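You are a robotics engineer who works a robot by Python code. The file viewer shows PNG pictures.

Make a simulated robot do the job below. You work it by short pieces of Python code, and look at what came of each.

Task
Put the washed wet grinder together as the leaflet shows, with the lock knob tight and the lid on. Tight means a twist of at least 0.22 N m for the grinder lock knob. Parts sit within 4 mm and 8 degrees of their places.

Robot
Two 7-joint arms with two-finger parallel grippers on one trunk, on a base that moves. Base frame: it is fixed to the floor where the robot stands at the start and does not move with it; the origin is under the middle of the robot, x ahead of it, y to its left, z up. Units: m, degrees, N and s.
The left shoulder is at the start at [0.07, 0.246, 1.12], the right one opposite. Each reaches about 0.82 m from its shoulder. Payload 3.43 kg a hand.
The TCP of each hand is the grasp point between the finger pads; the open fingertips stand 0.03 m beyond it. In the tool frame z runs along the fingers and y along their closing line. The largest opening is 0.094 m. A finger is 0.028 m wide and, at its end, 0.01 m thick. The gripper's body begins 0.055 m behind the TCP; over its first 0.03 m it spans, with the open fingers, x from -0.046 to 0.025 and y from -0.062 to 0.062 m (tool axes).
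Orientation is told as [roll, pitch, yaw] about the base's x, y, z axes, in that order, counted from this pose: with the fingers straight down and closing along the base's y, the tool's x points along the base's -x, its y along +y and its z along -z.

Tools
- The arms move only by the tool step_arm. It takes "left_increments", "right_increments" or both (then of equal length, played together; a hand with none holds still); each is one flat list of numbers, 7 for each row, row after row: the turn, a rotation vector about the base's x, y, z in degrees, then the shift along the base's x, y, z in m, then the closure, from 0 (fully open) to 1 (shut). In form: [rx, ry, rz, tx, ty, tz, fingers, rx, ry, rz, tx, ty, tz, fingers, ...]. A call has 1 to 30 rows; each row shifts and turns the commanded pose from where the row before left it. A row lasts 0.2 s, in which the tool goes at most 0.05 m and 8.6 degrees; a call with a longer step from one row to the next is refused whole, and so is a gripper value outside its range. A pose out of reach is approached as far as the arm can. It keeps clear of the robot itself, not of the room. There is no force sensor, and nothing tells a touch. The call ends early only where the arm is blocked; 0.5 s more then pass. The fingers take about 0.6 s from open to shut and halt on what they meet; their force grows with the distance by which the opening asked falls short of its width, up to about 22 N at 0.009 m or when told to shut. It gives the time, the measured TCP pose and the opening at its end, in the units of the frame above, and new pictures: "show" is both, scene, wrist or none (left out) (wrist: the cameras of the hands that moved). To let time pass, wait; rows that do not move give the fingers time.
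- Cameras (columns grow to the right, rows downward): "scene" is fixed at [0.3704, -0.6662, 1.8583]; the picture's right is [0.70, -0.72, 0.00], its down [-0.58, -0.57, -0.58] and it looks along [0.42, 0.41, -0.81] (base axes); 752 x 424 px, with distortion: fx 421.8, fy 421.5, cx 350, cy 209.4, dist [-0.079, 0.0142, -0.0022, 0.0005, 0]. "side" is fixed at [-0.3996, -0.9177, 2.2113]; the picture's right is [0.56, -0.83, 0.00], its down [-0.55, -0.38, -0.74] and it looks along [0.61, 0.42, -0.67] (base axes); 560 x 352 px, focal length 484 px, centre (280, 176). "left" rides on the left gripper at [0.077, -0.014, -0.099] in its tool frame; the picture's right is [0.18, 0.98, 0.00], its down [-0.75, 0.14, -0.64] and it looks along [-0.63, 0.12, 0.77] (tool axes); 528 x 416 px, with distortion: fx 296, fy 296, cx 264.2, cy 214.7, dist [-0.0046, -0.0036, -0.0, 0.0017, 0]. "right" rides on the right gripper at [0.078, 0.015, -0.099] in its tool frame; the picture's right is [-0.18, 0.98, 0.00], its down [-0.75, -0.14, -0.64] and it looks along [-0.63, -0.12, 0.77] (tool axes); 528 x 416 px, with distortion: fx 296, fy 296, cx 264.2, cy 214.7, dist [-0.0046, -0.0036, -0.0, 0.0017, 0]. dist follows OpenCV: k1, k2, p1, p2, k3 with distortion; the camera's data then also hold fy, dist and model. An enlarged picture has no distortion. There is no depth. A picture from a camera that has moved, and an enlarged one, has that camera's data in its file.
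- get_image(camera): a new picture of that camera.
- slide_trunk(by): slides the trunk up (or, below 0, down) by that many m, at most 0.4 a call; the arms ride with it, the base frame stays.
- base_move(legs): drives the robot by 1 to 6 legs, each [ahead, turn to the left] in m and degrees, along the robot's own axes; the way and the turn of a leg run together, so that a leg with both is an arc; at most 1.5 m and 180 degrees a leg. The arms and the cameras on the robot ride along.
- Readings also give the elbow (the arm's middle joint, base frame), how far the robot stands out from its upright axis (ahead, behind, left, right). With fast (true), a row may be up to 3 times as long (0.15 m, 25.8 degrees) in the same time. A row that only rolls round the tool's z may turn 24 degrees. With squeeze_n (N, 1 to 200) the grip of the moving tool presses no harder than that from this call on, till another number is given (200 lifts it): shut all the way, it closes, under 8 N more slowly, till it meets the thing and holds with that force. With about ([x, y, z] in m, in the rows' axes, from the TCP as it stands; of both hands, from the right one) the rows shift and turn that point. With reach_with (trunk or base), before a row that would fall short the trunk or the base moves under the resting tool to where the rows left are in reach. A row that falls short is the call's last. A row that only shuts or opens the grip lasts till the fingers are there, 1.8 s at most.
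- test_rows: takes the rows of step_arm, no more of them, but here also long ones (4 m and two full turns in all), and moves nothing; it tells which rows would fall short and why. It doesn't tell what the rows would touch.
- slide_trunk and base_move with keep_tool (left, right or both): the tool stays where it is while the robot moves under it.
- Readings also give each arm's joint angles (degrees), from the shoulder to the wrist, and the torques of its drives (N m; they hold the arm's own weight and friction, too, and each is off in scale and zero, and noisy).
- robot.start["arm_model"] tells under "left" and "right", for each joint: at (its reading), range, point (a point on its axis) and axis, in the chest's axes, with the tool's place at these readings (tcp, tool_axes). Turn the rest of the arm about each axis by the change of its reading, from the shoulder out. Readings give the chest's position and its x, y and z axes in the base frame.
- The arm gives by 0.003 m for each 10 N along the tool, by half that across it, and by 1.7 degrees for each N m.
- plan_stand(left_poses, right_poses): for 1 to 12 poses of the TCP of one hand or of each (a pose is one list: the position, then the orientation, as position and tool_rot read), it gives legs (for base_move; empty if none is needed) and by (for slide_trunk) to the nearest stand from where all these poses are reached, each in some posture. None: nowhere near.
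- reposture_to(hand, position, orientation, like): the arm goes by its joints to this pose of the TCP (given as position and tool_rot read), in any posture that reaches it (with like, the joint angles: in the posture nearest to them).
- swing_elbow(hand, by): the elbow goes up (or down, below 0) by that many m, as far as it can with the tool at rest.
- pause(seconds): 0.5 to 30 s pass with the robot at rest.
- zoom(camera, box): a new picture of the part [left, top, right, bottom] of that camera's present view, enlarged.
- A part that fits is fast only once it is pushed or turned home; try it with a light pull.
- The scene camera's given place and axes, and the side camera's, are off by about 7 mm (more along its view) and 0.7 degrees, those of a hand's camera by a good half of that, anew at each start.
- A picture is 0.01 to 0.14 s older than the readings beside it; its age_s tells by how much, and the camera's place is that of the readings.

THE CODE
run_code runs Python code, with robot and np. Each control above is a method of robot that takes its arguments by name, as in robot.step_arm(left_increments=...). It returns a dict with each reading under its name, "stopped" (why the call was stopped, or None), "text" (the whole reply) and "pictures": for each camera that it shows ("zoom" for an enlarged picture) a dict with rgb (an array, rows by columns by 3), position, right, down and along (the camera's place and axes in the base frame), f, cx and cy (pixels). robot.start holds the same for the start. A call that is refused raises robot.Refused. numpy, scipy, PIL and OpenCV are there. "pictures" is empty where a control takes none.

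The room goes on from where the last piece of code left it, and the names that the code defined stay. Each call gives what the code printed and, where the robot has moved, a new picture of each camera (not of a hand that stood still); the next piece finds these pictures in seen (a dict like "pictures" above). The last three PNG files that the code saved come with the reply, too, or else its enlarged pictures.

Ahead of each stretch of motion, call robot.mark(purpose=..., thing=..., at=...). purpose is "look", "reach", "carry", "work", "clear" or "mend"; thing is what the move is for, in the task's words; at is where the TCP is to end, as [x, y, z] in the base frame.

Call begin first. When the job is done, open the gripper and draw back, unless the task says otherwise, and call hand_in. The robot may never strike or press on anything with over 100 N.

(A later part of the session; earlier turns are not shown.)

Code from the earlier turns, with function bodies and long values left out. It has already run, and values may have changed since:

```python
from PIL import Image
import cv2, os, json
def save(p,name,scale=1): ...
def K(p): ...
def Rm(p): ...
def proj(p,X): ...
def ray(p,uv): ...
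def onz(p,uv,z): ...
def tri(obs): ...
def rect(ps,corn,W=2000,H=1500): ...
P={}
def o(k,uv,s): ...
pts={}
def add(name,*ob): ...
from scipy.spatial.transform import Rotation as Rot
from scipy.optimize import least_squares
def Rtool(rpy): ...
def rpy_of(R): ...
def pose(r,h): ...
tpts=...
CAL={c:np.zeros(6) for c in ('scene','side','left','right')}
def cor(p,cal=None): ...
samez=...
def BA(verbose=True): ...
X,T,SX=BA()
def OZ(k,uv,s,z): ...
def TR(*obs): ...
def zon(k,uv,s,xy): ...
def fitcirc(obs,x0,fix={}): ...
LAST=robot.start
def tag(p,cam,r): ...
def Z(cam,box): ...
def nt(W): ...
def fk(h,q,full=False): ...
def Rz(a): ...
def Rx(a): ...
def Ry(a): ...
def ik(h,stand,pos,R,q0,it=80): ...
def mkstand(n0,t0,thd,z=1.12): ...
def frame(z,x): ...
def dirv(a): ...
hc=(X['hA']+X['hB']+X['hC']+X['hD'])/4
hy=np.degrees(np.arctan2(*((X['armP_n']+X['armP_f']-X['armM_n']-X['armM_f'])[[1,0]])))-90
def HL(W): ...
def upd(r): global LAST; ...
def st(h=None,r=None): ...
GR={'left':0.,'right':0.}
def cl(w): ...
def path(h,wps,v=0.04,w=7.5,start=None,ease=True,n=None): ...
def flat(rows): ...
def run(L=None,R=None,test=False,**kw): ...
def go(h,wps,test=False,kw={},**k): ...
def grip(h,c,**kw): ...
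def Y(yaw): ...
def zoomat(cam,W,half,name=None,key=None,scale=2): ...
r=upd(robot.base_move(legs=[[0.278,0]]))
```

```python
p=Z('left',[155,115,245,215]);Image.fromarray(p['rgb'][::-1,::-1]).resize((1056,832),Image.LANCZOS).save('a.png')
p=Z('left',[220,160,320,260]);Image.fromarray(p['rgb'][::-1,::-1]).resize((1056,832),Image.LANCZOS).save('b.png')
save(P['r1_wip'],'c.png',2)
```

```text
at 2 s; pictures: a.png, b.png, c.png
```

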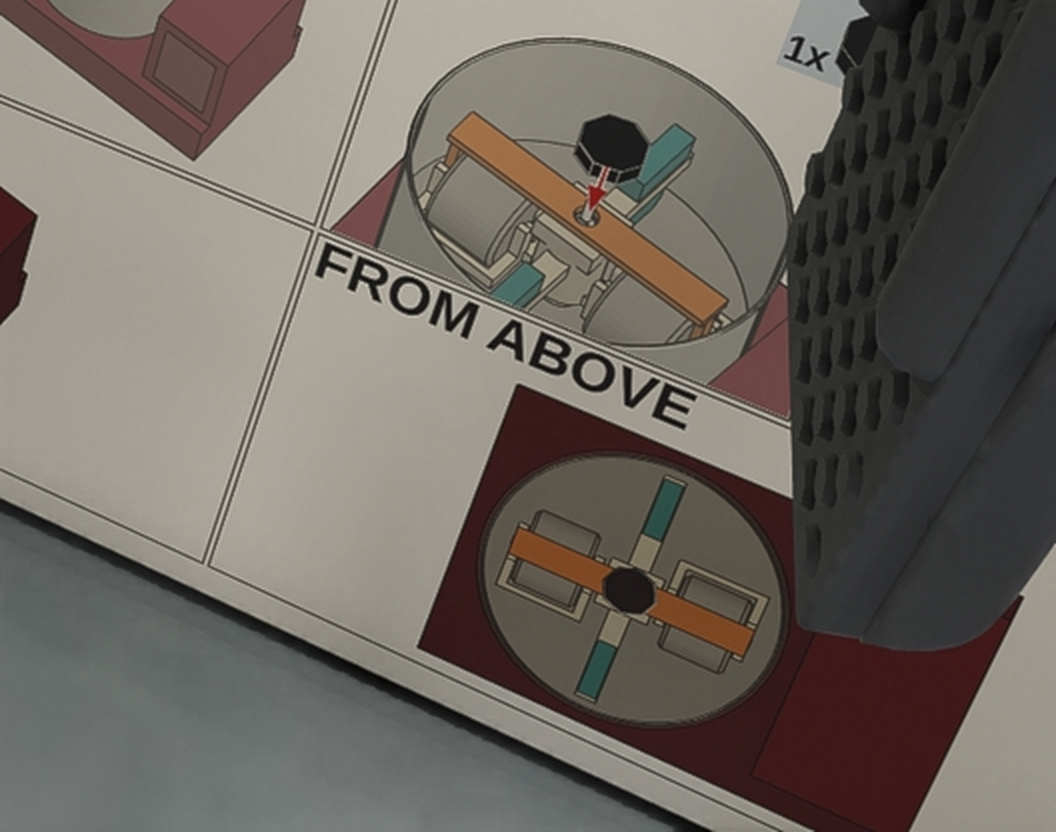

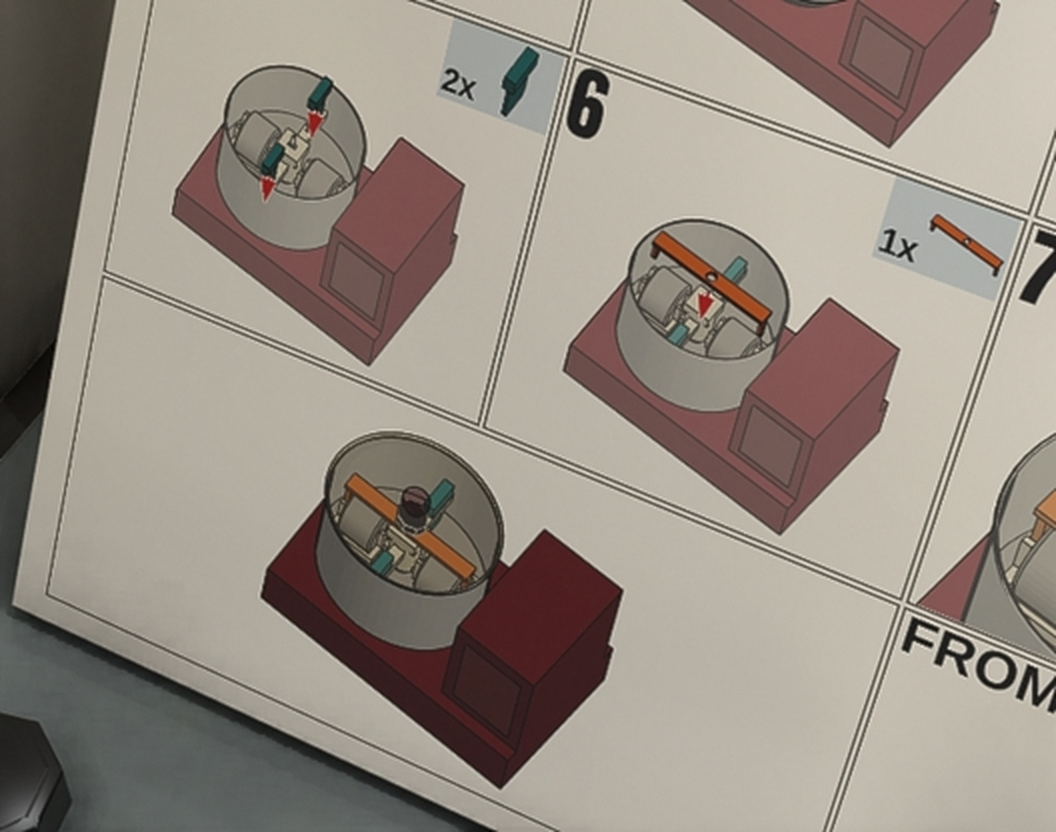

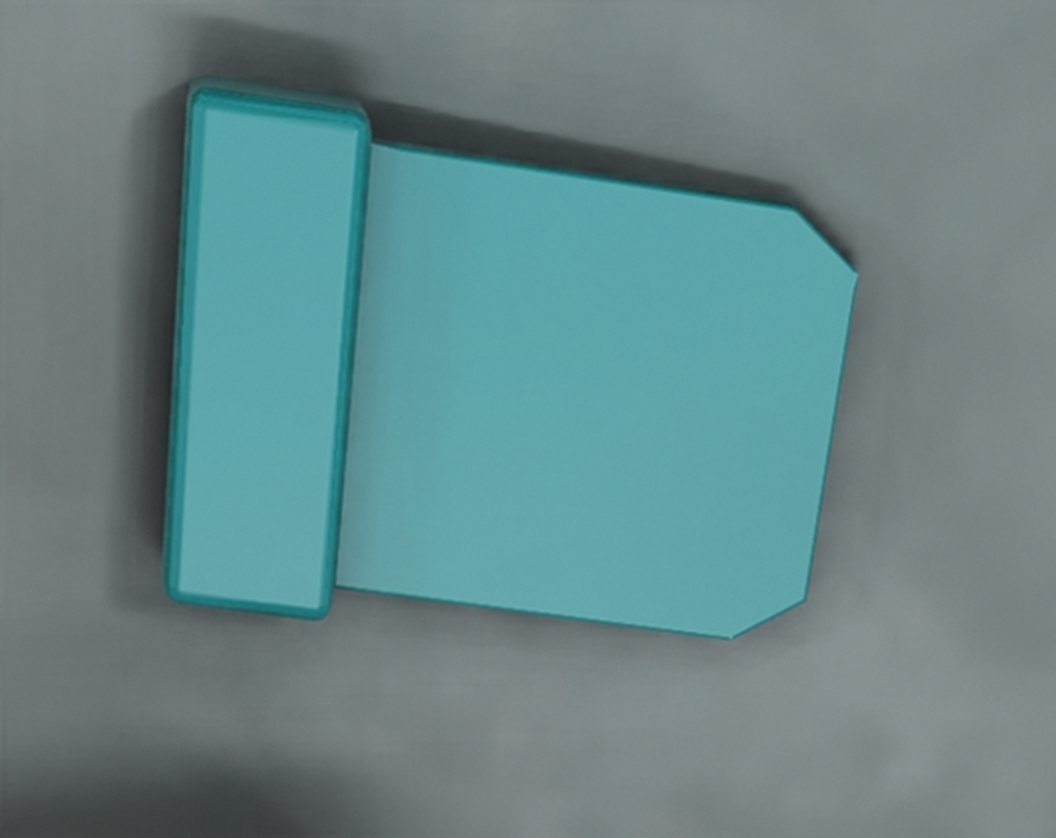

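```python
for n,uv in [('hA',(693,571)),('hB',(602,755)),('hD',(511,535)),('armP_n',(950,657)),('armP_f',(909,724)),('armM_n',(104,491)),('armM_f',(85,568)),('frN',(476,79))]: add(n,o('r1_hold',uv,2))
for n,uv in [('w2a',(857,274)),('w2b',(806,600)),('w2c',(732,638))]: add(n,o('r1_wip',uv,2))
add('knobtop',o('l1_stone',(326,663),2));add('st1pin',o('l1_stone',(698,142),2));add('leafBL',o('l1_stone',(298,791),2))
add('faA',o('l1_leaf',(482,209),2));add('faB',o('l1_leaf',(257,105),2))
add('faD',o('l1_leaf',(436,335),2),o('s_leaf2',(481,126),1.5),o('l_lid',(233,655),2))
add('leafBR',o('l1_leaf',(129,22),2),o('s_leaf2',(583,569),1.5),o('d_drum',(119,378),2))
samez.append(['leafBL','leafBR']);samez.append(['faC','faD'])
STAND=1
for k,p in P.items(): p['stand']=1 if k[1:3]=='1_' else 0
_tag=tag
def tag(p,cam,r):
    _tag(p,cam,r);p['stand']=STAND;return p
def restid(p,h): return (h,tuple(np.round(p['poses'][h][0],4)))
from scipy.sparse import lil_matrix
REST={};SOFF={};X0=dict(X);TT=dict(T)
def und(p,uv):
    d=np.array(p['dist'],float) if p.get('dist') is not None else np.zeros(5)
    return cv2.undistortPoints(np.array(uv,float).reshape(1,1,2),K(p),d).ravel()
def rv(v): return cv2.Rodrigues(np.ascontiguousarray(v,dtype=float))[0]
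def handfix(p,h,rest,soff):
    t=p['poses'][h][0];d=rest.get(restid(p,h),np.zeros(6));Rd=rv(d[:3]);td=t+d[3:]-Rd@t
    s=soff.get(p['stand'])
    if s is not None:
        Rs=rv([0,0,s[2]]);c=np.array([.7,-.1,0]);td=Rs@(td-c)+c+np.array([s[0],s[1],0]);Rd=Rs@Rd
    return Rd,td
def campose(p,cal,rest,soff):
    if '_R' not in p: u,_,vt=np.linalg.svd(Rm(p));p['_R']=u@vt
    c=cal[p['cam']];R=rv(c[:3])@p['_R'];O=np.array(p['position'])+p['_R'].T@c[3:]
    if p['cam'] in('left','right'):
        Rd,td=handfix(p,p['cam'],rest,soff);R=R@Rd.T;O=Rd@O+td
    return R,O
def cor(p,raw=False):
    R,O=campose(p,CAL,{} if raw else REST,SOFF);q=dict(p);q['right'],q['down'],q['along']=R;q['position']=O;return q
extra=[]
def BA(verbose=True,sr=0.08,stt=0.0005,sst=(0.002,0.002,0.15)):
    global X,T,SX
    names=list(pts);tn=list(tpts);blocks={};x0=[]
    def blk(k,v):
        if k not in blocks: n=sum(len(a) for a in x0);blocks[k]=slice(n,n+len(v));x0.append(np.array(v,float))
    for c in CAL: blk(('c',c),CAL[c])
    OB=[]
    for n in names:
        blk(('X',n),X[n] if n in X else tri([(cor(p),uv) for p,uv in pts[n]])[0])
        OB+=[(n,None,p,und(p,uv)) for p,uv in pts[n]]
    for n in tn:
        blk(('T',n),T.get(n,tpts[n][1]));OB+=[(n,tpts[n][0],p,und(p,uv)) for p,uv in tpts[n][3]]
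    for n,h,p,_ in OB:
        for hh in {h,p['cam']}&{'left','right'}:
            blk(('r',restid(p,hh)),REST.get(restid(p,hh),np.zeros(6)))
            if p['stand']!=STAND: blk(('s',p['stand']),SOFF.get(p['stand'],np.zeros(3)))
    x0=np.concatenate(x0)
    def un(x): return [{k[1]:x[s] for k,s in blocks.items() if k[0]==t} for t in 'cXTrs']
    def res(x,rep=False):
        cal,Xx,Tx,rest,soff=un(x);r=[];cache={}
        for c in cal:
            a,b=(0.7,0.009) if c in('scene','side') else (0.4,0.0035)
            r+=list(cal[c][:3]/np.radians(a))+list(cal[c][3:]/b)
        for d in rest.values(): r+=list(d[:3]/np.radians(sr))+list(d[3:]/stt)
        for d in soff.values(): r+=[d[0]/sst[0],d[1]/sst[1],d[2]/np.radians(sst[2])]
        for n in tn: r+=list((Tx[n]-tpts[n][1])/tpts[n][2])
        for n,h,p,u in OB:
            if id(p) not in cache: cache[id(p)]=campose(p,cal,rest,soff)
            R,O=cache[id(p)]
            if h is None: W=Xx[n]
            else:
                t,Rt=p['poses'][h];Rd,td=handfix(p,h,rest,soff);W=Rd@(t+Rt@Tx[n])+td
            c=R@(W-O);e=(c[:2]/c[2]-u);sg=np.hypot(0.7/p['f'],0.0002/c[2]);r+=list(e/sg)
            if rep and np.linalg.norm(e/sg)>2.2: print('  res',n,p['cam'],p['stand'],e*c[2]*1000)
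        for g in samez:
            z=np.array([Xx[n][2] for n in g if n in Xx]);r+=list((z-z.mean())/0.0003)
        for f in extra: r+=list(f(Xx,Tx))
        return np.array(r)
    s=least_squares(res,x0,loss='soft_l1',f_scale=2,x_scale=0.001,max_nfev=15)
    cal,X,T,rest,soff=un(s.x);CAL.update(cal);REST.update(rest);SOFF.clear();SOFF.update(soff);res(s.x,True)
    sd=np.sqrt(np.diag(np.linalg.inv(s.jac.T@s.jac)));sc_,SX,_,_,_=un(sd)
    if verbose:
        print('cost',round(s.cost,1),len(s.fun))
        for c in cal: print(c,np.degrees(CAL[c][:3]).round(2),(CAL[c][3:]*1000).round(1),'sd',np.degrees(sc_[c][:3]).round(2),(sc_[c][3:]*1000).round(1))
        for k,d in rest.items(): print(k[0],np.array(k[1]),np.degrees(d[:3]).round(2),(d[3:]*1000).round(1))
        print(soff)
import time;t0=time.time();BA();print(time.time()-t0)
for n in ['hA','w1a','w2a','tabL','shafttop','tubetop','knobtop']: print(n,X[n],SX[n]*1000)
```

```text
res w2c side 0 [ 1.2044 -0.592 ]
cost 49.7 361
scene [-0.59 -0.2   0.47] [ -3.2  -7.5 -16.6] sd [0.11 0.14 0.12] [3.1 2.2 2.5]
side [-0.19  0.04 -0.41] [-2.7 -2.2 11.4] sd [0.11 0.14 0.11] [4.6 3.4 4.4]
left [-0.29  0.08 -0.07] [-1.4 -3.7 -2.7] sd [0.14 0.15 0.12] [0.6 0.6 0.9]
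right [ 0.26 -0.35 -0.09] [1.7 3.9 3.8] sd [0.18 0.15 0.13] [0.6 0.7 0.9]
left [0.5483 0.2405 1.2329] [-0.01 -0.01 -0.03] [ 0.1 -0.1 -0. ]
right [ 0.6381 -0.2227  1.1667] [ 0.01 -0.02 -0.02] [ 0.1 -0.   0.1]
right [ 0.3624 -0.2209  1.1662] [0.   0.02 0.02] [-0.1  0.  -0. ]
left [0.8233 0.24   1.234 ] [0.01 0.02 0.02] [-0.1  0.  -0. ]
{0: array([ 0.0001, -0.0004, -0.0012])}
9.415303945541382
hA [ 0.7208 -0.0404  0.8827] [1.0154 0.8223 1.5822]
w1a [0.612  0.0456 0.8232] [1.0484 0.8891 1.643 ]
w2a [ 0.6265 -0.1851  0.8231] [1.2091 0.954  1.6554]
tabL [0.7495 0.5579 0.8185] [1.7108 2.1943 1.6675]
shafttop [ 0.796  -0.3717  1.0265] [1.9062 1.4498 2.3475]
tubetop [ 0.9595 -0.1408  0.9039] [2.5082 1.8079 3.1521]
knobtop [0.9999 0.4098 0.8464] [1.8163 1.772  1.873 ]
at 2 s; pictures: none, as the robot has not moved
```

```python
W1=np.array([0.6086,-0.0192,0.852])
wps=[(W1+[0,0,0.10],Y(72.3),cl(0.06)),(W1+[0,0,0.05],None,cl(0.055))]
go('right',wps,test=True)
go('right',wps)
zoomat('right',W1-[0,0,.025],130,'a.png','r2_w1')
```

```text
13 rows: every row is in reach
right [ 0.6084 -0.0203  0.902 ] [-0.2, 0.1, 72.3] w 0.055 q [111.2, 22.9, 68.3, 124.2, -57.2, -81.4, 46.7] tq [12.44, 1.08, 7.09, -1.62, 0.2, 0.07, 0.01] el [0.608, -0.3344, 1.212]
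at 5 s; pictures: scene, right, side, a.png
```

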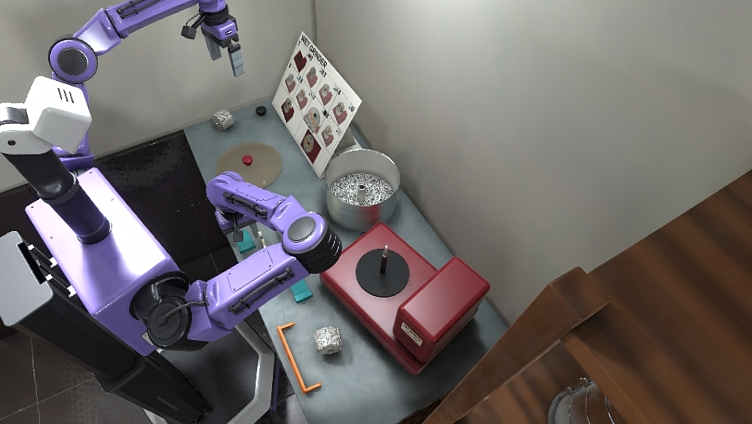

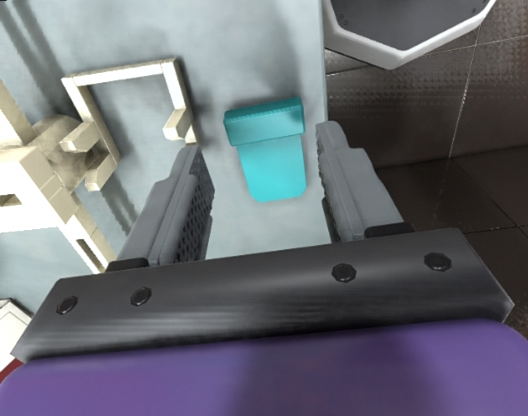

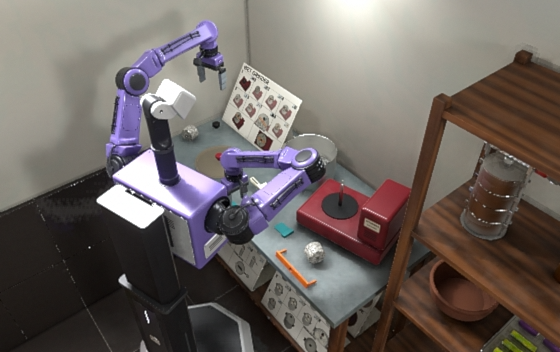

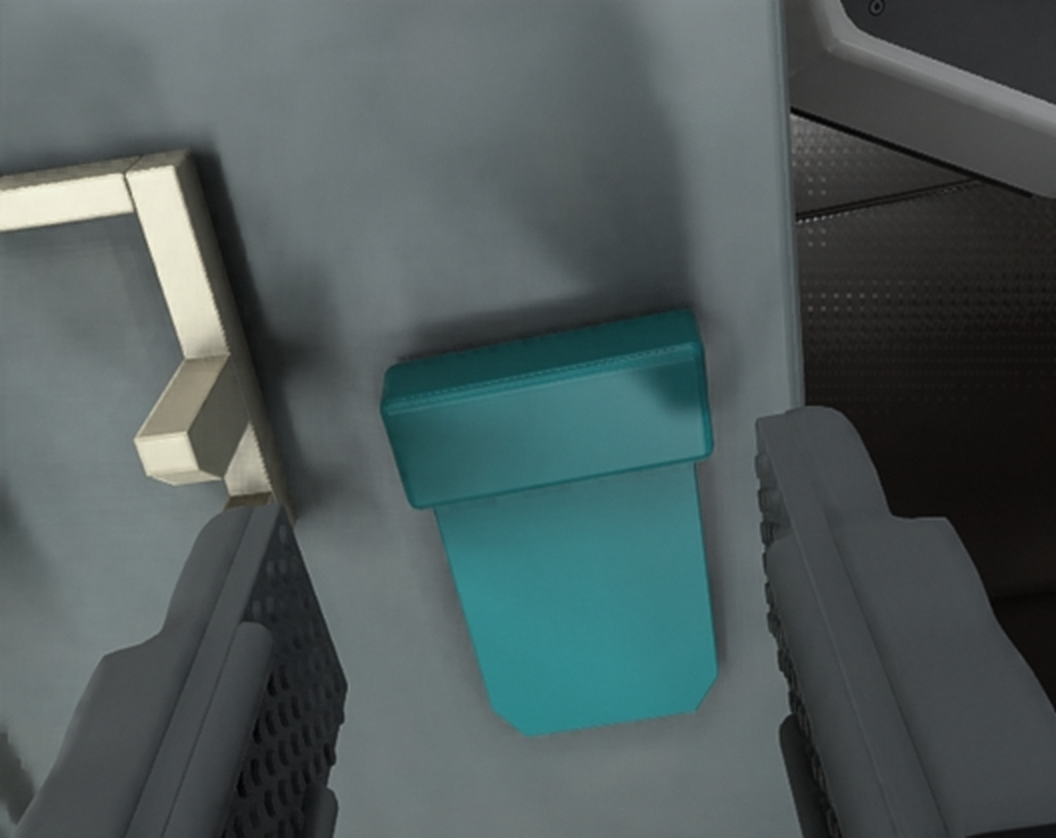

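```python
for n,uv in [('w1a',(697,712)),('w1b',(524,737)),('w1c',(494,711)),('frN',(179,164))]: add(n,o('r2_w1',uv,2))
P['r2_h']=Z('right',[0,100,130,280]);save(P['r2_h'],'a.png',2)
BA()
def intool(h,W,r=None):
    t,R=pose(r or LAST,h);return R.T@(np.array(W)-t)*1000
for uv,z in [((382,407),.832),((702,345),.832),((713,452),.831),((414,507),.831)]: print(intool('right',OZ('r2_w1',uv,2,z)))
print('post',intool('right',OZ('r2_w1',(186,433),2,.8577)), X['w1a'],X['tabL'])
print('finger',[intool('right',zon('r2_w1',uv,2,(pose(LAST,'right')[0]+pose(LAST,'right')[1]@[.014,.04,0]))) for uv in [(948,518),(890,516)]])
```

```text
res w2c side 0 [ 1.2416 -0.51  ]
cost 55.1 375
scene [-0.53 -0.11  0.34] [ -1.9  -6.6 -18.9] sd [0.1  0.13 0.1 ] [2.8 2.2 2. ]
side [-0.1   0.1  -0.55] [-1.4 -3.   6.6] sd [0.1  0.13 0.09] [4.3 3.3 3.3]
left [-0.43  0.03 -0.16] [-1.5 -3.4 -2.7] sd [0.13 0.15 0.1 ] [0.6 0.6 0.9]
right [-0.04 -0.26 -0.07] [1.6 4.8 3.2] sd [0.14 0.14 0.12] [0.6 0.6 0.9]
left [0.5483 0.2405 1.2329] [-0.01 -0.03 -0.02] [0.  0.  0.1]
right [ 0.6381 -0.2227  1.1667] [ 0.    0.02 -0.03] [-0.1  0.  -0.1]
right [ 0.3624 -0.2209  1.1662] [ 0.01 -0.01  0.  ] [-0.1 -0.   0. ]
right [ 0.6084 -0.0203  0.902 ] [-0.01 -0.01  0.02] [ 0.4 -0.1  0.2]
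left [0.8233 0.24   1.234 ] [0.02 0.04 0.02] [-0.2  0.1 -0.2]
{0: array([-0.0009,  0.    , -0.0018])}
[  7.1729 -20.7292  70.0854]
[ 7.6222 26.2499 69.9222]
[-9.1136 26.3229 70.8927]
[ -9.6214 -20.3511  71.0548]
post [ 18.0843 -40.5582  44.4735] [0.61   0.0463 0.8216] [0.7483 0.5594 0.8175]
finger [array([14.8086, 41.6978, -1.8831]), array([13.0885, 37.6821,  3.2728])]
at 5 s; pictures: a.png
```

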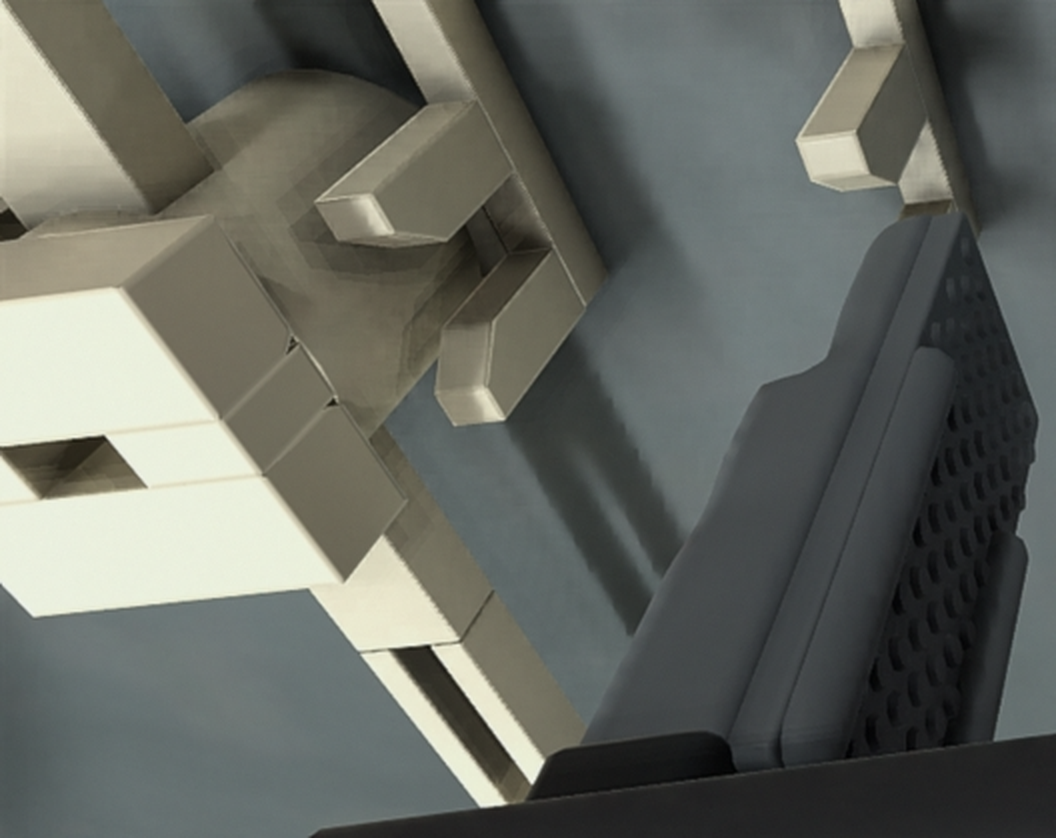

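```python
for n,uv in [('hD',(121,289)),('hA',(343,582)),('hB',(36,617))]: add(n,o('r2_h',uv,2))
t,R=pose(LAST,'right')
g=t+R@np.array([-0.001,0.0036,0]);g[2]=0.851
go('right',[([g[0],g[1],0.888],Y(72.3),None),(g,None,None)],v=0.02)
grip('right',1.0)
zoomat('right',g-[0,0,.025],110,'a.png','r3_w1')
```

```text
right [ 0.6073 -0.0173  0.8502] [0.3, -0.2, 72.4] w 0.055 q [105.1, 20.5, 63.8, 122.6, -66.9, -76.5, 47.6] tq [12.02, 1.21, 7.0, -0.6, 0.08, 0.14, -0.02] el [0.6213, -0.324, 1.1797]
right [ 0.6055 -0.0171  0.8501] [0.3, -0.1, 72.4] w 0.0468 q [105.1, 20.3, 63.8, 122.5, -66.9, -76.5, 47.7] tq [12.5, 1.76, 6.97, -0.78, 0.13, 0.0, -0.02] el [0.624, -0.3188, 1.1802]
at 8 s; pictures: scene, right, side, a.png
```

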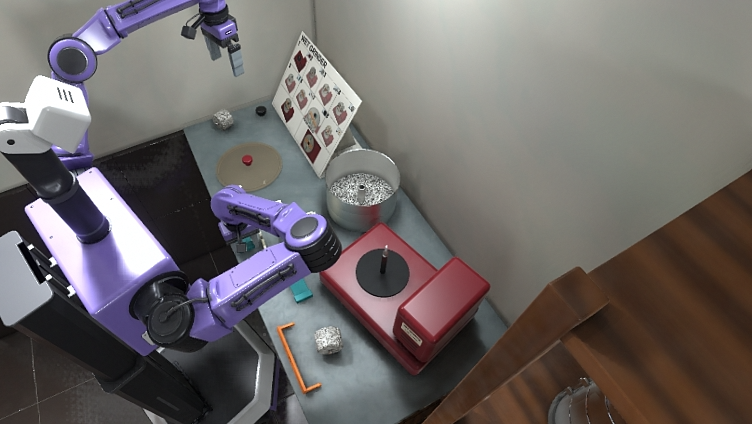

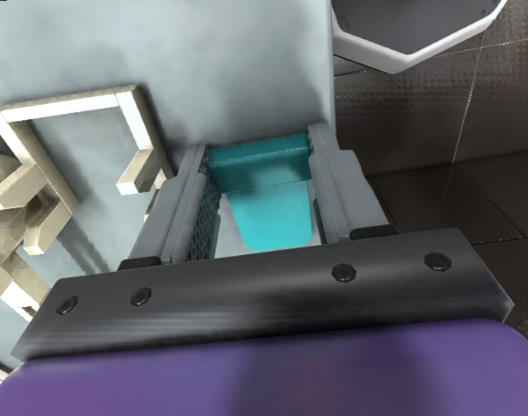

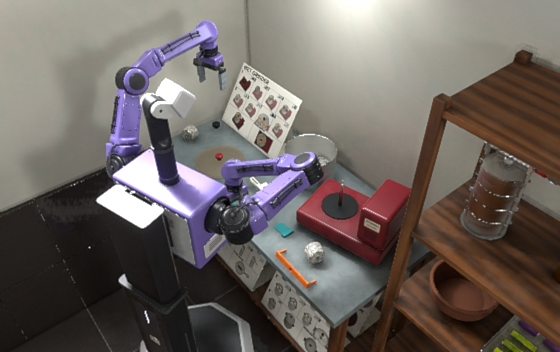

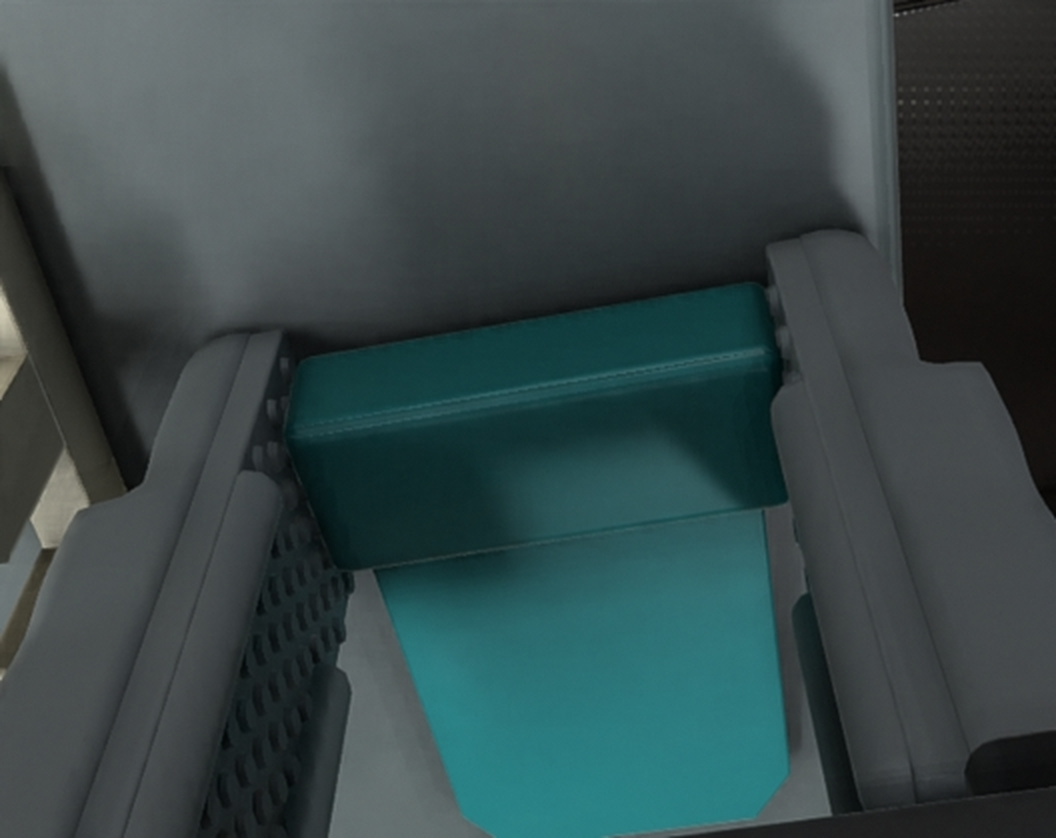

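```python
robot.mark(purpose='carry',thing='wiper',at=[0.372,-0.387,1.10])
t,R=pose(LAST,'right')
s2=np.sqrt(.5)
RA0=frame([0,s2,-s2],[0,s2,s2])
wps=[(t+[-0.003,0,0.07],None,None),([0.62,-0.10,1.04],Y(0),None),([0.638,-0.17,1.10],RA0,None)]
rr=go('right',wps,test=True,w=8.0)
go('right',wps,w=8.0)
```

```text
25 rows: every row is in reach
right [ 0.6378 -0.1689  1.1013] [0.1, 45.1, -89.9] w 0.0 q [156.5, 80.1, 43.4, 130.5, -16.6, -77.6, 154.7] tq [8.13, -6.1, 6.59, -2.83, 0.63, 0.53, 0.01] el [0.3943, -0.5297, 1.1744]
at 13 s; pictures: scene, right, side
```

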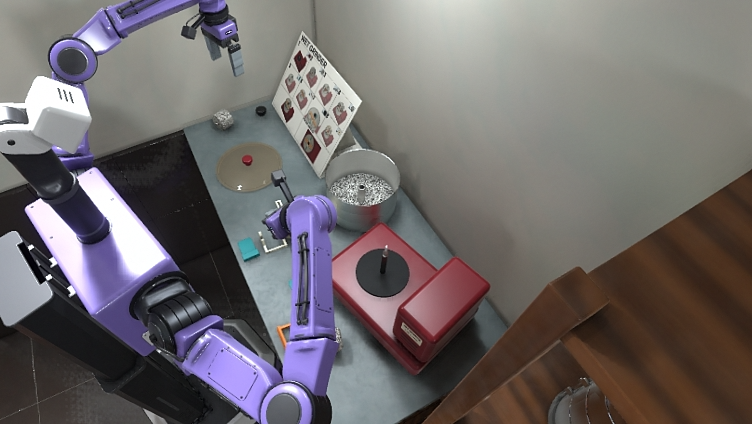

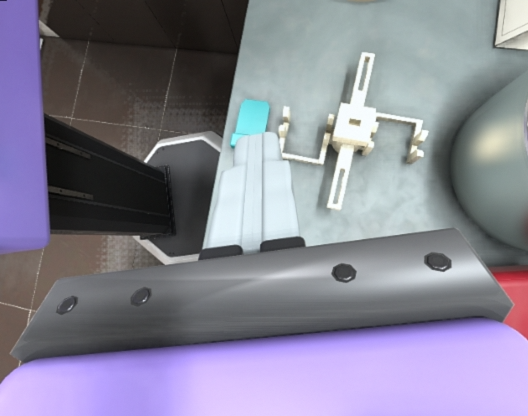

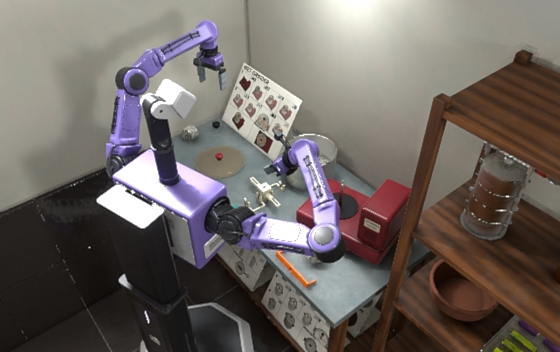

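```python
P['s_w1b']=Z('scene',[205,205,330,275]);save(P['s_w1b'],'a.png',1.6)
P['r4_w1']=Z('right',[205,85,320,175]);save(P['r4_w1'],'b.png',2)
P['d_w1b']=Z('side',[215,170,308,228]);save(P['d_w1b'],'c.png',2)
print(LAST['text'])
```

```text
clock: 13.3
left_position: [0.8265, 0.2402, 1.2322]
left_tool_rot: [0.0, 0.0, -0.1]
left_width: 0.0937
left_joint angles: [153.3, 13.1, 21.7, 62.3, 18.9, -117.9, 52.1]
left_joint torques: [14.39, -2.85, 2.51, -6.7, 0.14, 0.05, 0.05]
left_elbow: [0.5018, 0.3001, 1.3591]
right_position: [0.6378, -0.1689, 1.1013]
right_tool_rot: [0.1, 45.1, -89.9]
right_width: 0.0
right_joint angles: [156.5, 80.1, 43.4, 130.5, -16.6, -77.6, 154.7]
right_joint torques: [8.13, -6.1, 6.59, -2.83, 0.63, 0.53, 0.01]
right_elbow: [0.3943, -0.5297, 1.1744]
right joints allow a turn about the tool's z of: [20.0, -330.0]
trunk travel left (down, up): [-0.7, 0.14]
robot x, y, heading: [0.2797, 0.0011, -0.1]
stands out: [0.607, 0.272, 0.369, 0.6]
chest position: [0.2774, -0.0004, 1.1198]
chest axes: [[1.0, -0.0011, -0.0001], [0.0011, 1.0, 0.0001], [0.0001, -0.0001, 1.0]]
at 13 s; pictures: a.png, b.png, c.png
```

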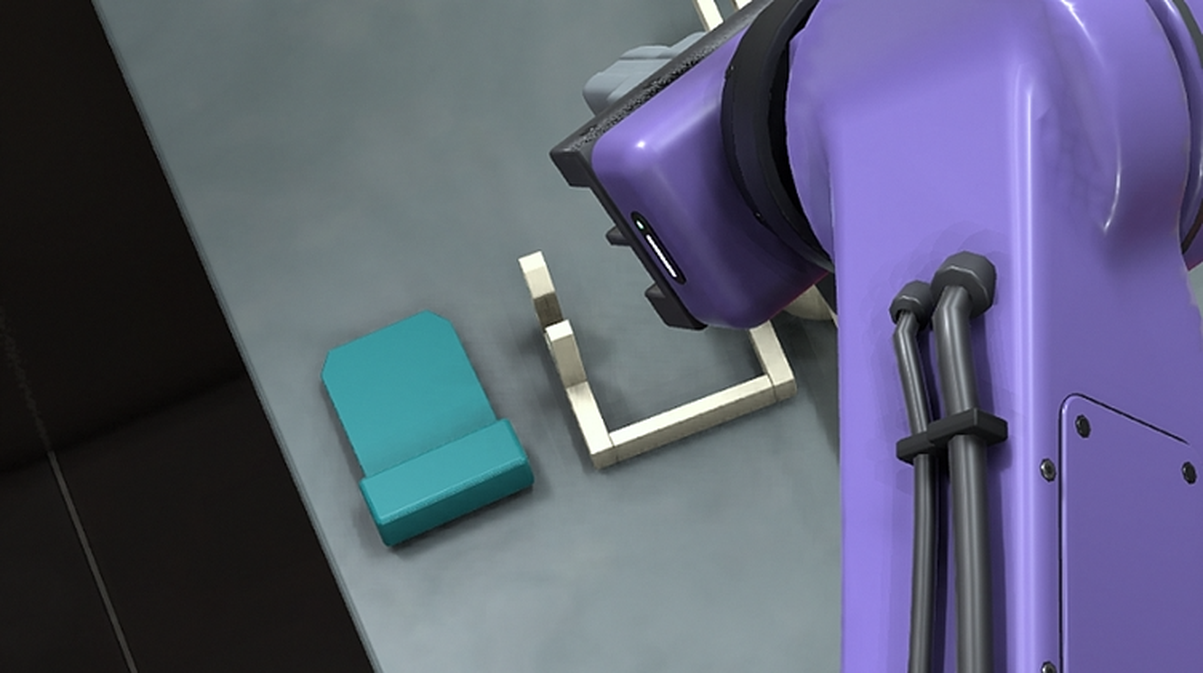

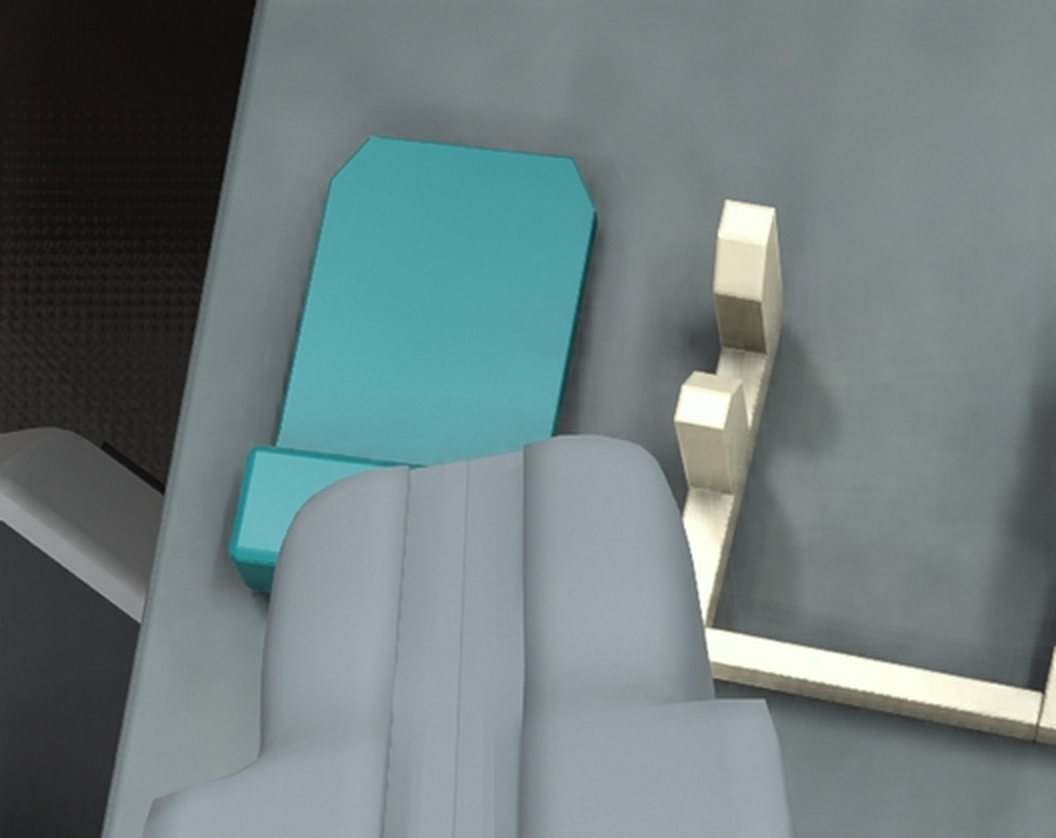

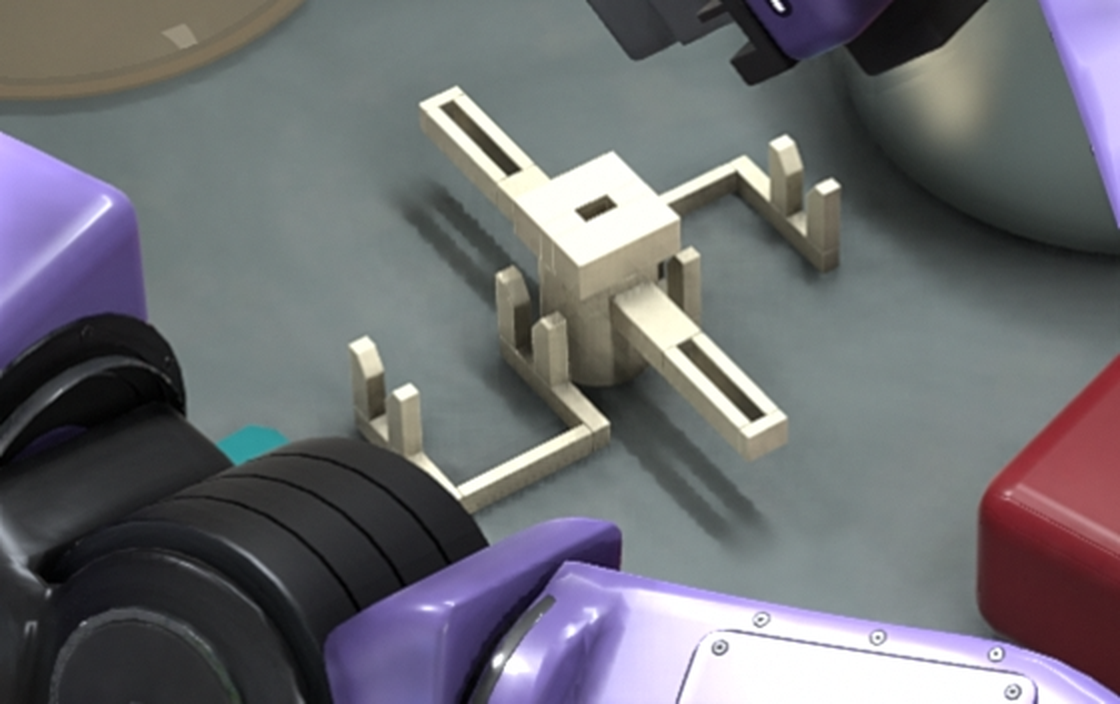

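```python
for n,a,b in [('v1a',(327,351),(372,136)),('v1b',(428,310),(573,158)),('v1c',(447,320),(595,212))]:
    print(n,TR(o('s_w1b',a,1.6),o('r4_w1',b,2)),X[n.replace('v','w')])
print('post',TR(o('s_w1b',(518,258),1.6),o('r4_w1',(726,200),2),o('d_w1b',(349,344),2)))
hw=[OZ('r1_wip',u,2,.8295) for u in [(275,98),(250,611),(190,95),(164,590),(371,130),(330,612)]];print(hw,np.linalg.norm(hw[0]-hw[1]))
print('blade w',np.linalg.norm(OZ('r1_wip',(792,209),2,.8222)-OZ('r1_wip',(732,638),2,.8222)))
# head in the tool frame at the grip
p=cor(P['r3_w1']);t,R=P['r3_w1']['poses']['right']
def tool_on(k,uv,s,h,ax,val):
    p,u=o(k,uv,s);q=cor(p,raw=True);t,R=p['poses'][h]
    if p['stand'] in SOFF and p['cam'] in('left','right'):
        Rr,O=campose(p,CAL,{},{});q['right'],q['down'],q['along']=Rr;q['position']=O
    v=R.T@ray(q,u)[0];O=R.T@(q['position']-t);return (O+v*(val/1000-O[ax])/v[ax])*1000
for uv,y in [((286,432),-23.4),((297,360),-23.4),((338,568),-23.4),((281,332),-23.4),((776,362),23.4),((762,283),23.4),((766,247),23.4)]: print(uv,tool_on('r3_w1',uv,2,'right',1,y))
p=Z('left',[330,160,470,310]);save(p,'a.png',2)
p=Z('scene',[195,25,285,85]);save(p,'b.png',1.6)
```

```text
v1a (array([0.6021, 0.0209, 0.8154]), [0.00019192711835568747, 0.00019192711835567026]) [0.61   0.0463 0.8216]
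v1b (array([0.6333, 0.0109, 0.8155]), [8.397722820966111e-05, 8.3977228209662e-05]) [0.6408 0.0364 0.8215]
v1c (array([0.6351, 0.0019, 0.8168]), [0.0008589506096382196, 0.0008589506096382907]) [0.6428 0.0276 0.8229]
post (array([ 0.6551, -0.0182,  0.8541]), [0.0009196993728179492, 0.0005600808998283919, 0.0003985422089824323])
[array([ 0.5969, -0.2431,  0.8295]), array([ 0.6426, -0.2571,  0.8295]), array([ 0.5951, -0.2517,  0.8295]), array([ 0.6388, -0.2661,  0.8295]), array([ 0.6014, -0.2339,  0.8295]), array([ 0.6443, -0.2483,  0.8295])] 0.047772630098795836
blade w 0.04160164418665266
(286, 432) [  6.4902 -23.4     20.2246]
(297, 360) [  8.255  -23.4     31.6743]
(338, 568) [-10.8412 -23.4     21.4214]
(281, 332) [ 12.5196 -23.4     29.4894]
(776, 362) [ 9.1714 23.4    12.8408]
(762, 283) [13.1126 23.4    20.4878]
(766, 247) [20.5268 23.4    11.3637]
at 13 s; pictures: a.png, b.png
```

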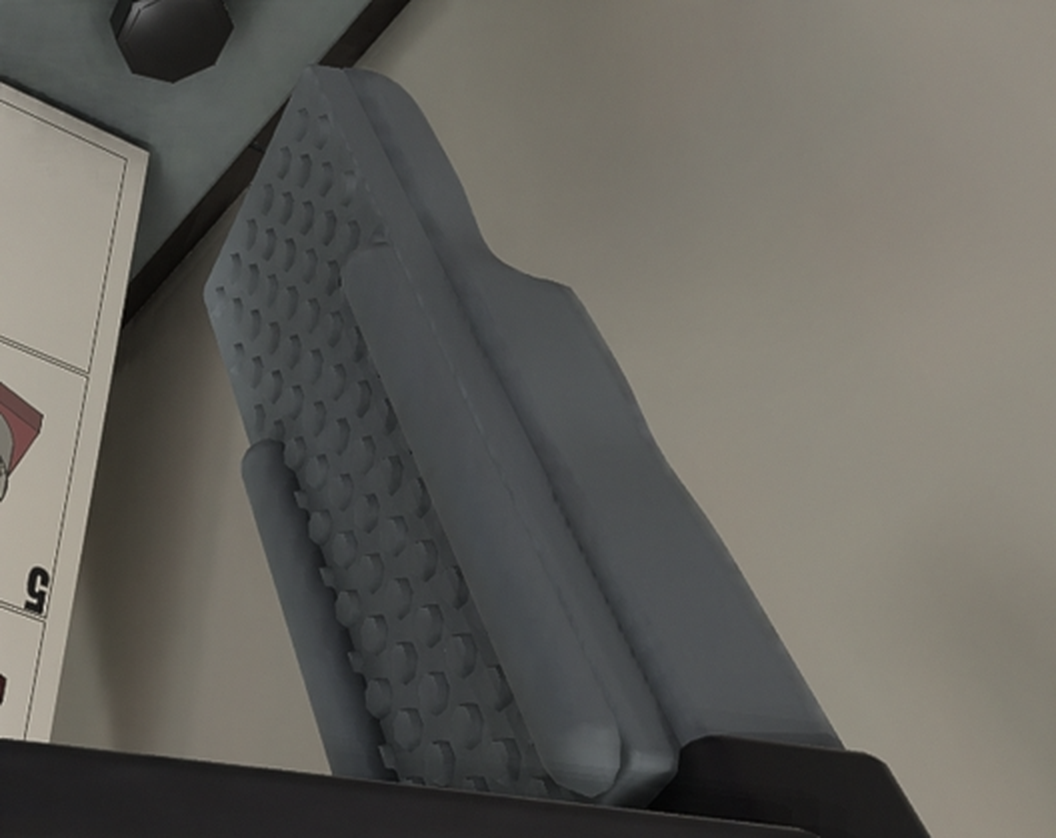

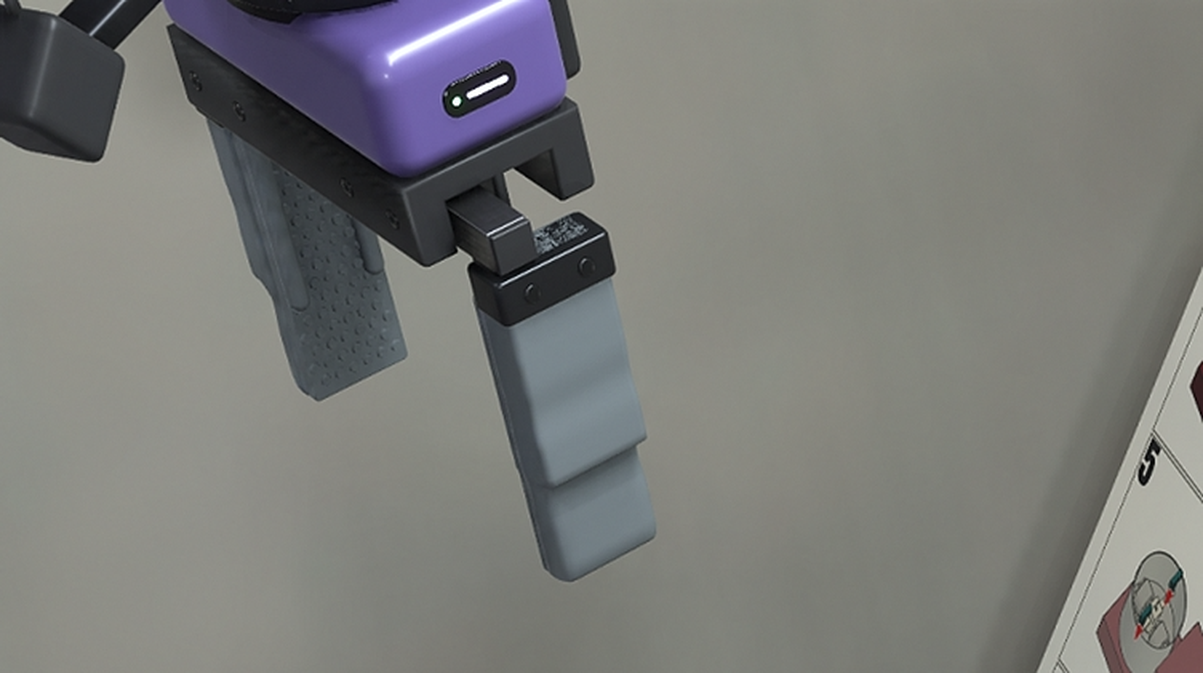

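```python
robot.mark(purpose='reach',thing='drum',at=[0.96,-0.141,0.899])
STAND=2
r=upd(robot.base_move(legs=[[0,-52]]));print(r['text'])
zoomat('left',X['shafttop']-[0,0,.04],70,'a.png','l5_shaft')
```

```text
clock: 16.2
left_position: [0.8086, -0.28, 1.2316]
left_tool_rot: [-0.1, 0.1, -51.6]
left_width: 0.0937
left_joint angles: [153.2, 13.0, 21.6, 62.1, 19.0, -118.0, 52.1]
left_joint torques: [14.8, -2.28, 2.61, -6.58, 0.15, 0.03, 0.08]
left_elbow: [0.6544, 0.012, 1.3628]
right_position: [0.3699, -0.3883, 1.0998]
right_tool_rot: [0.1, 45.0, -141.8]
right_width: 0.0
right_joint angles: [156.7, 80.2, 43.2, 130.7, -17.0, -77.4, 155.1]
right_joint torques: [7.2, -6.97, 6.99, -3.06, 0.6, 0.65, -0.04]
right_elbow: [-0.0634, -0.4174, 1.1751]
trunk travel left (down, up): [-0.7, 0.14]
robot x, y, heading: [0.2772, -0.0041, -51.7]
stands out: [0.608, 0.272, 0.369, 0.6]
chest position: [0.2777, -0.0002, 1.1198]
chest axes: [[0.6214, -0.7835, -0.0002], [0.7835, 0.6214, -0.0004], [0.0004, 0.0001, 1.0]]
at 16 s; pictures: scene, right, left, side, a.png
```

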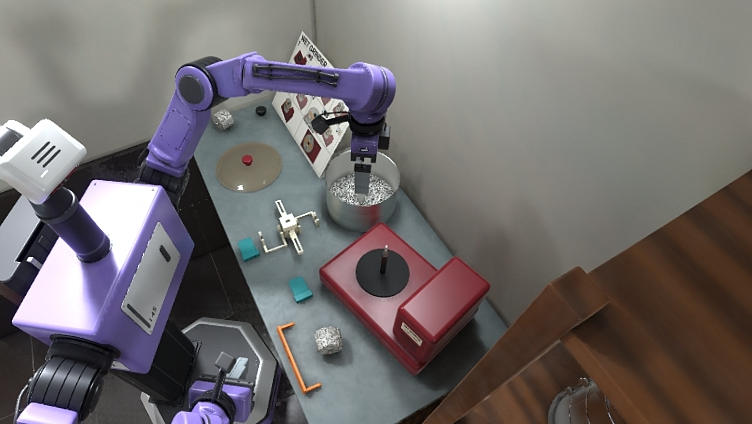

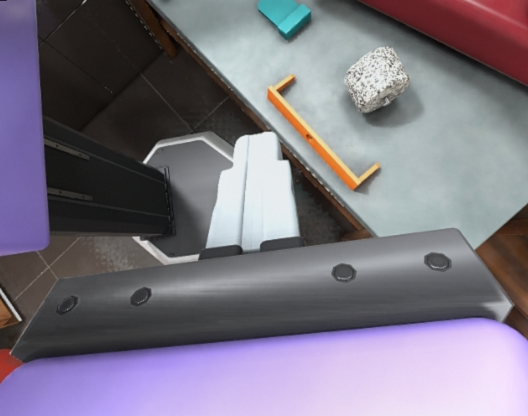

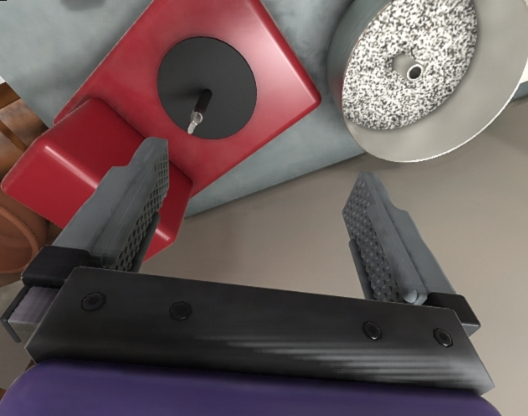

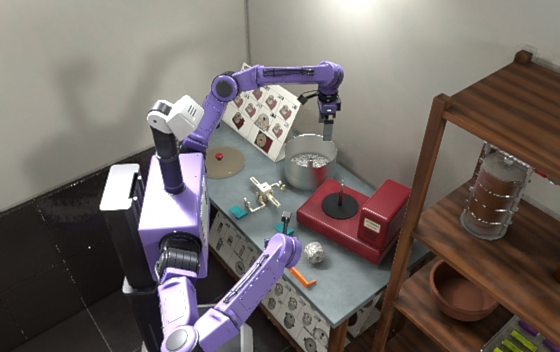

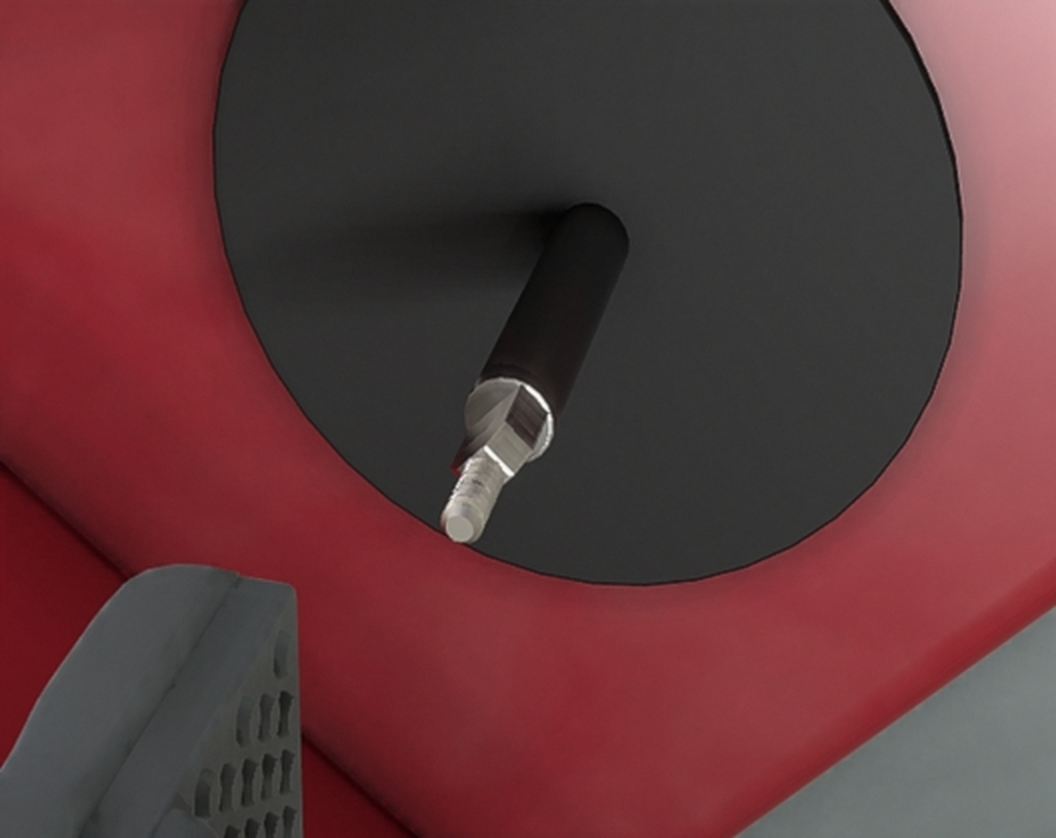

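```python
zoomat('left',X['tubetop'],60,'a.png','l5_tube')
t,R=pose(LAST,'left')
zoomat('scene',t+[0,0,0.01],62,'b.png','s5_lg',1.6)
zoomat('side',t+[0,0,0.01],46,'c.png','d5_lg',2)
P['r5_bar']=Z('right',[245,0,425,200])
w=LAST['left_width']/2
for k,s in [('s5_lg',1.6),('d5_lg',2)]:
    print((proj(cor(P[k]),[t+R@np.array([a*.014,b*w,.03]) for b in(1,-1) for a in(1,-1)])+.5)*s)
```

```text
[[551.6117 302.7602]
 [675.1423 313.0682]
 [510.5707 623.6463]
 [641.8799 635.206 ]]
[[477.3511 374.5029]
 [572.5965 369.637 ]
 [523.3084 570.2372]
 [622.5414 564.9889]]
at 16 s; pictures: a.png, b.png, c.png
```

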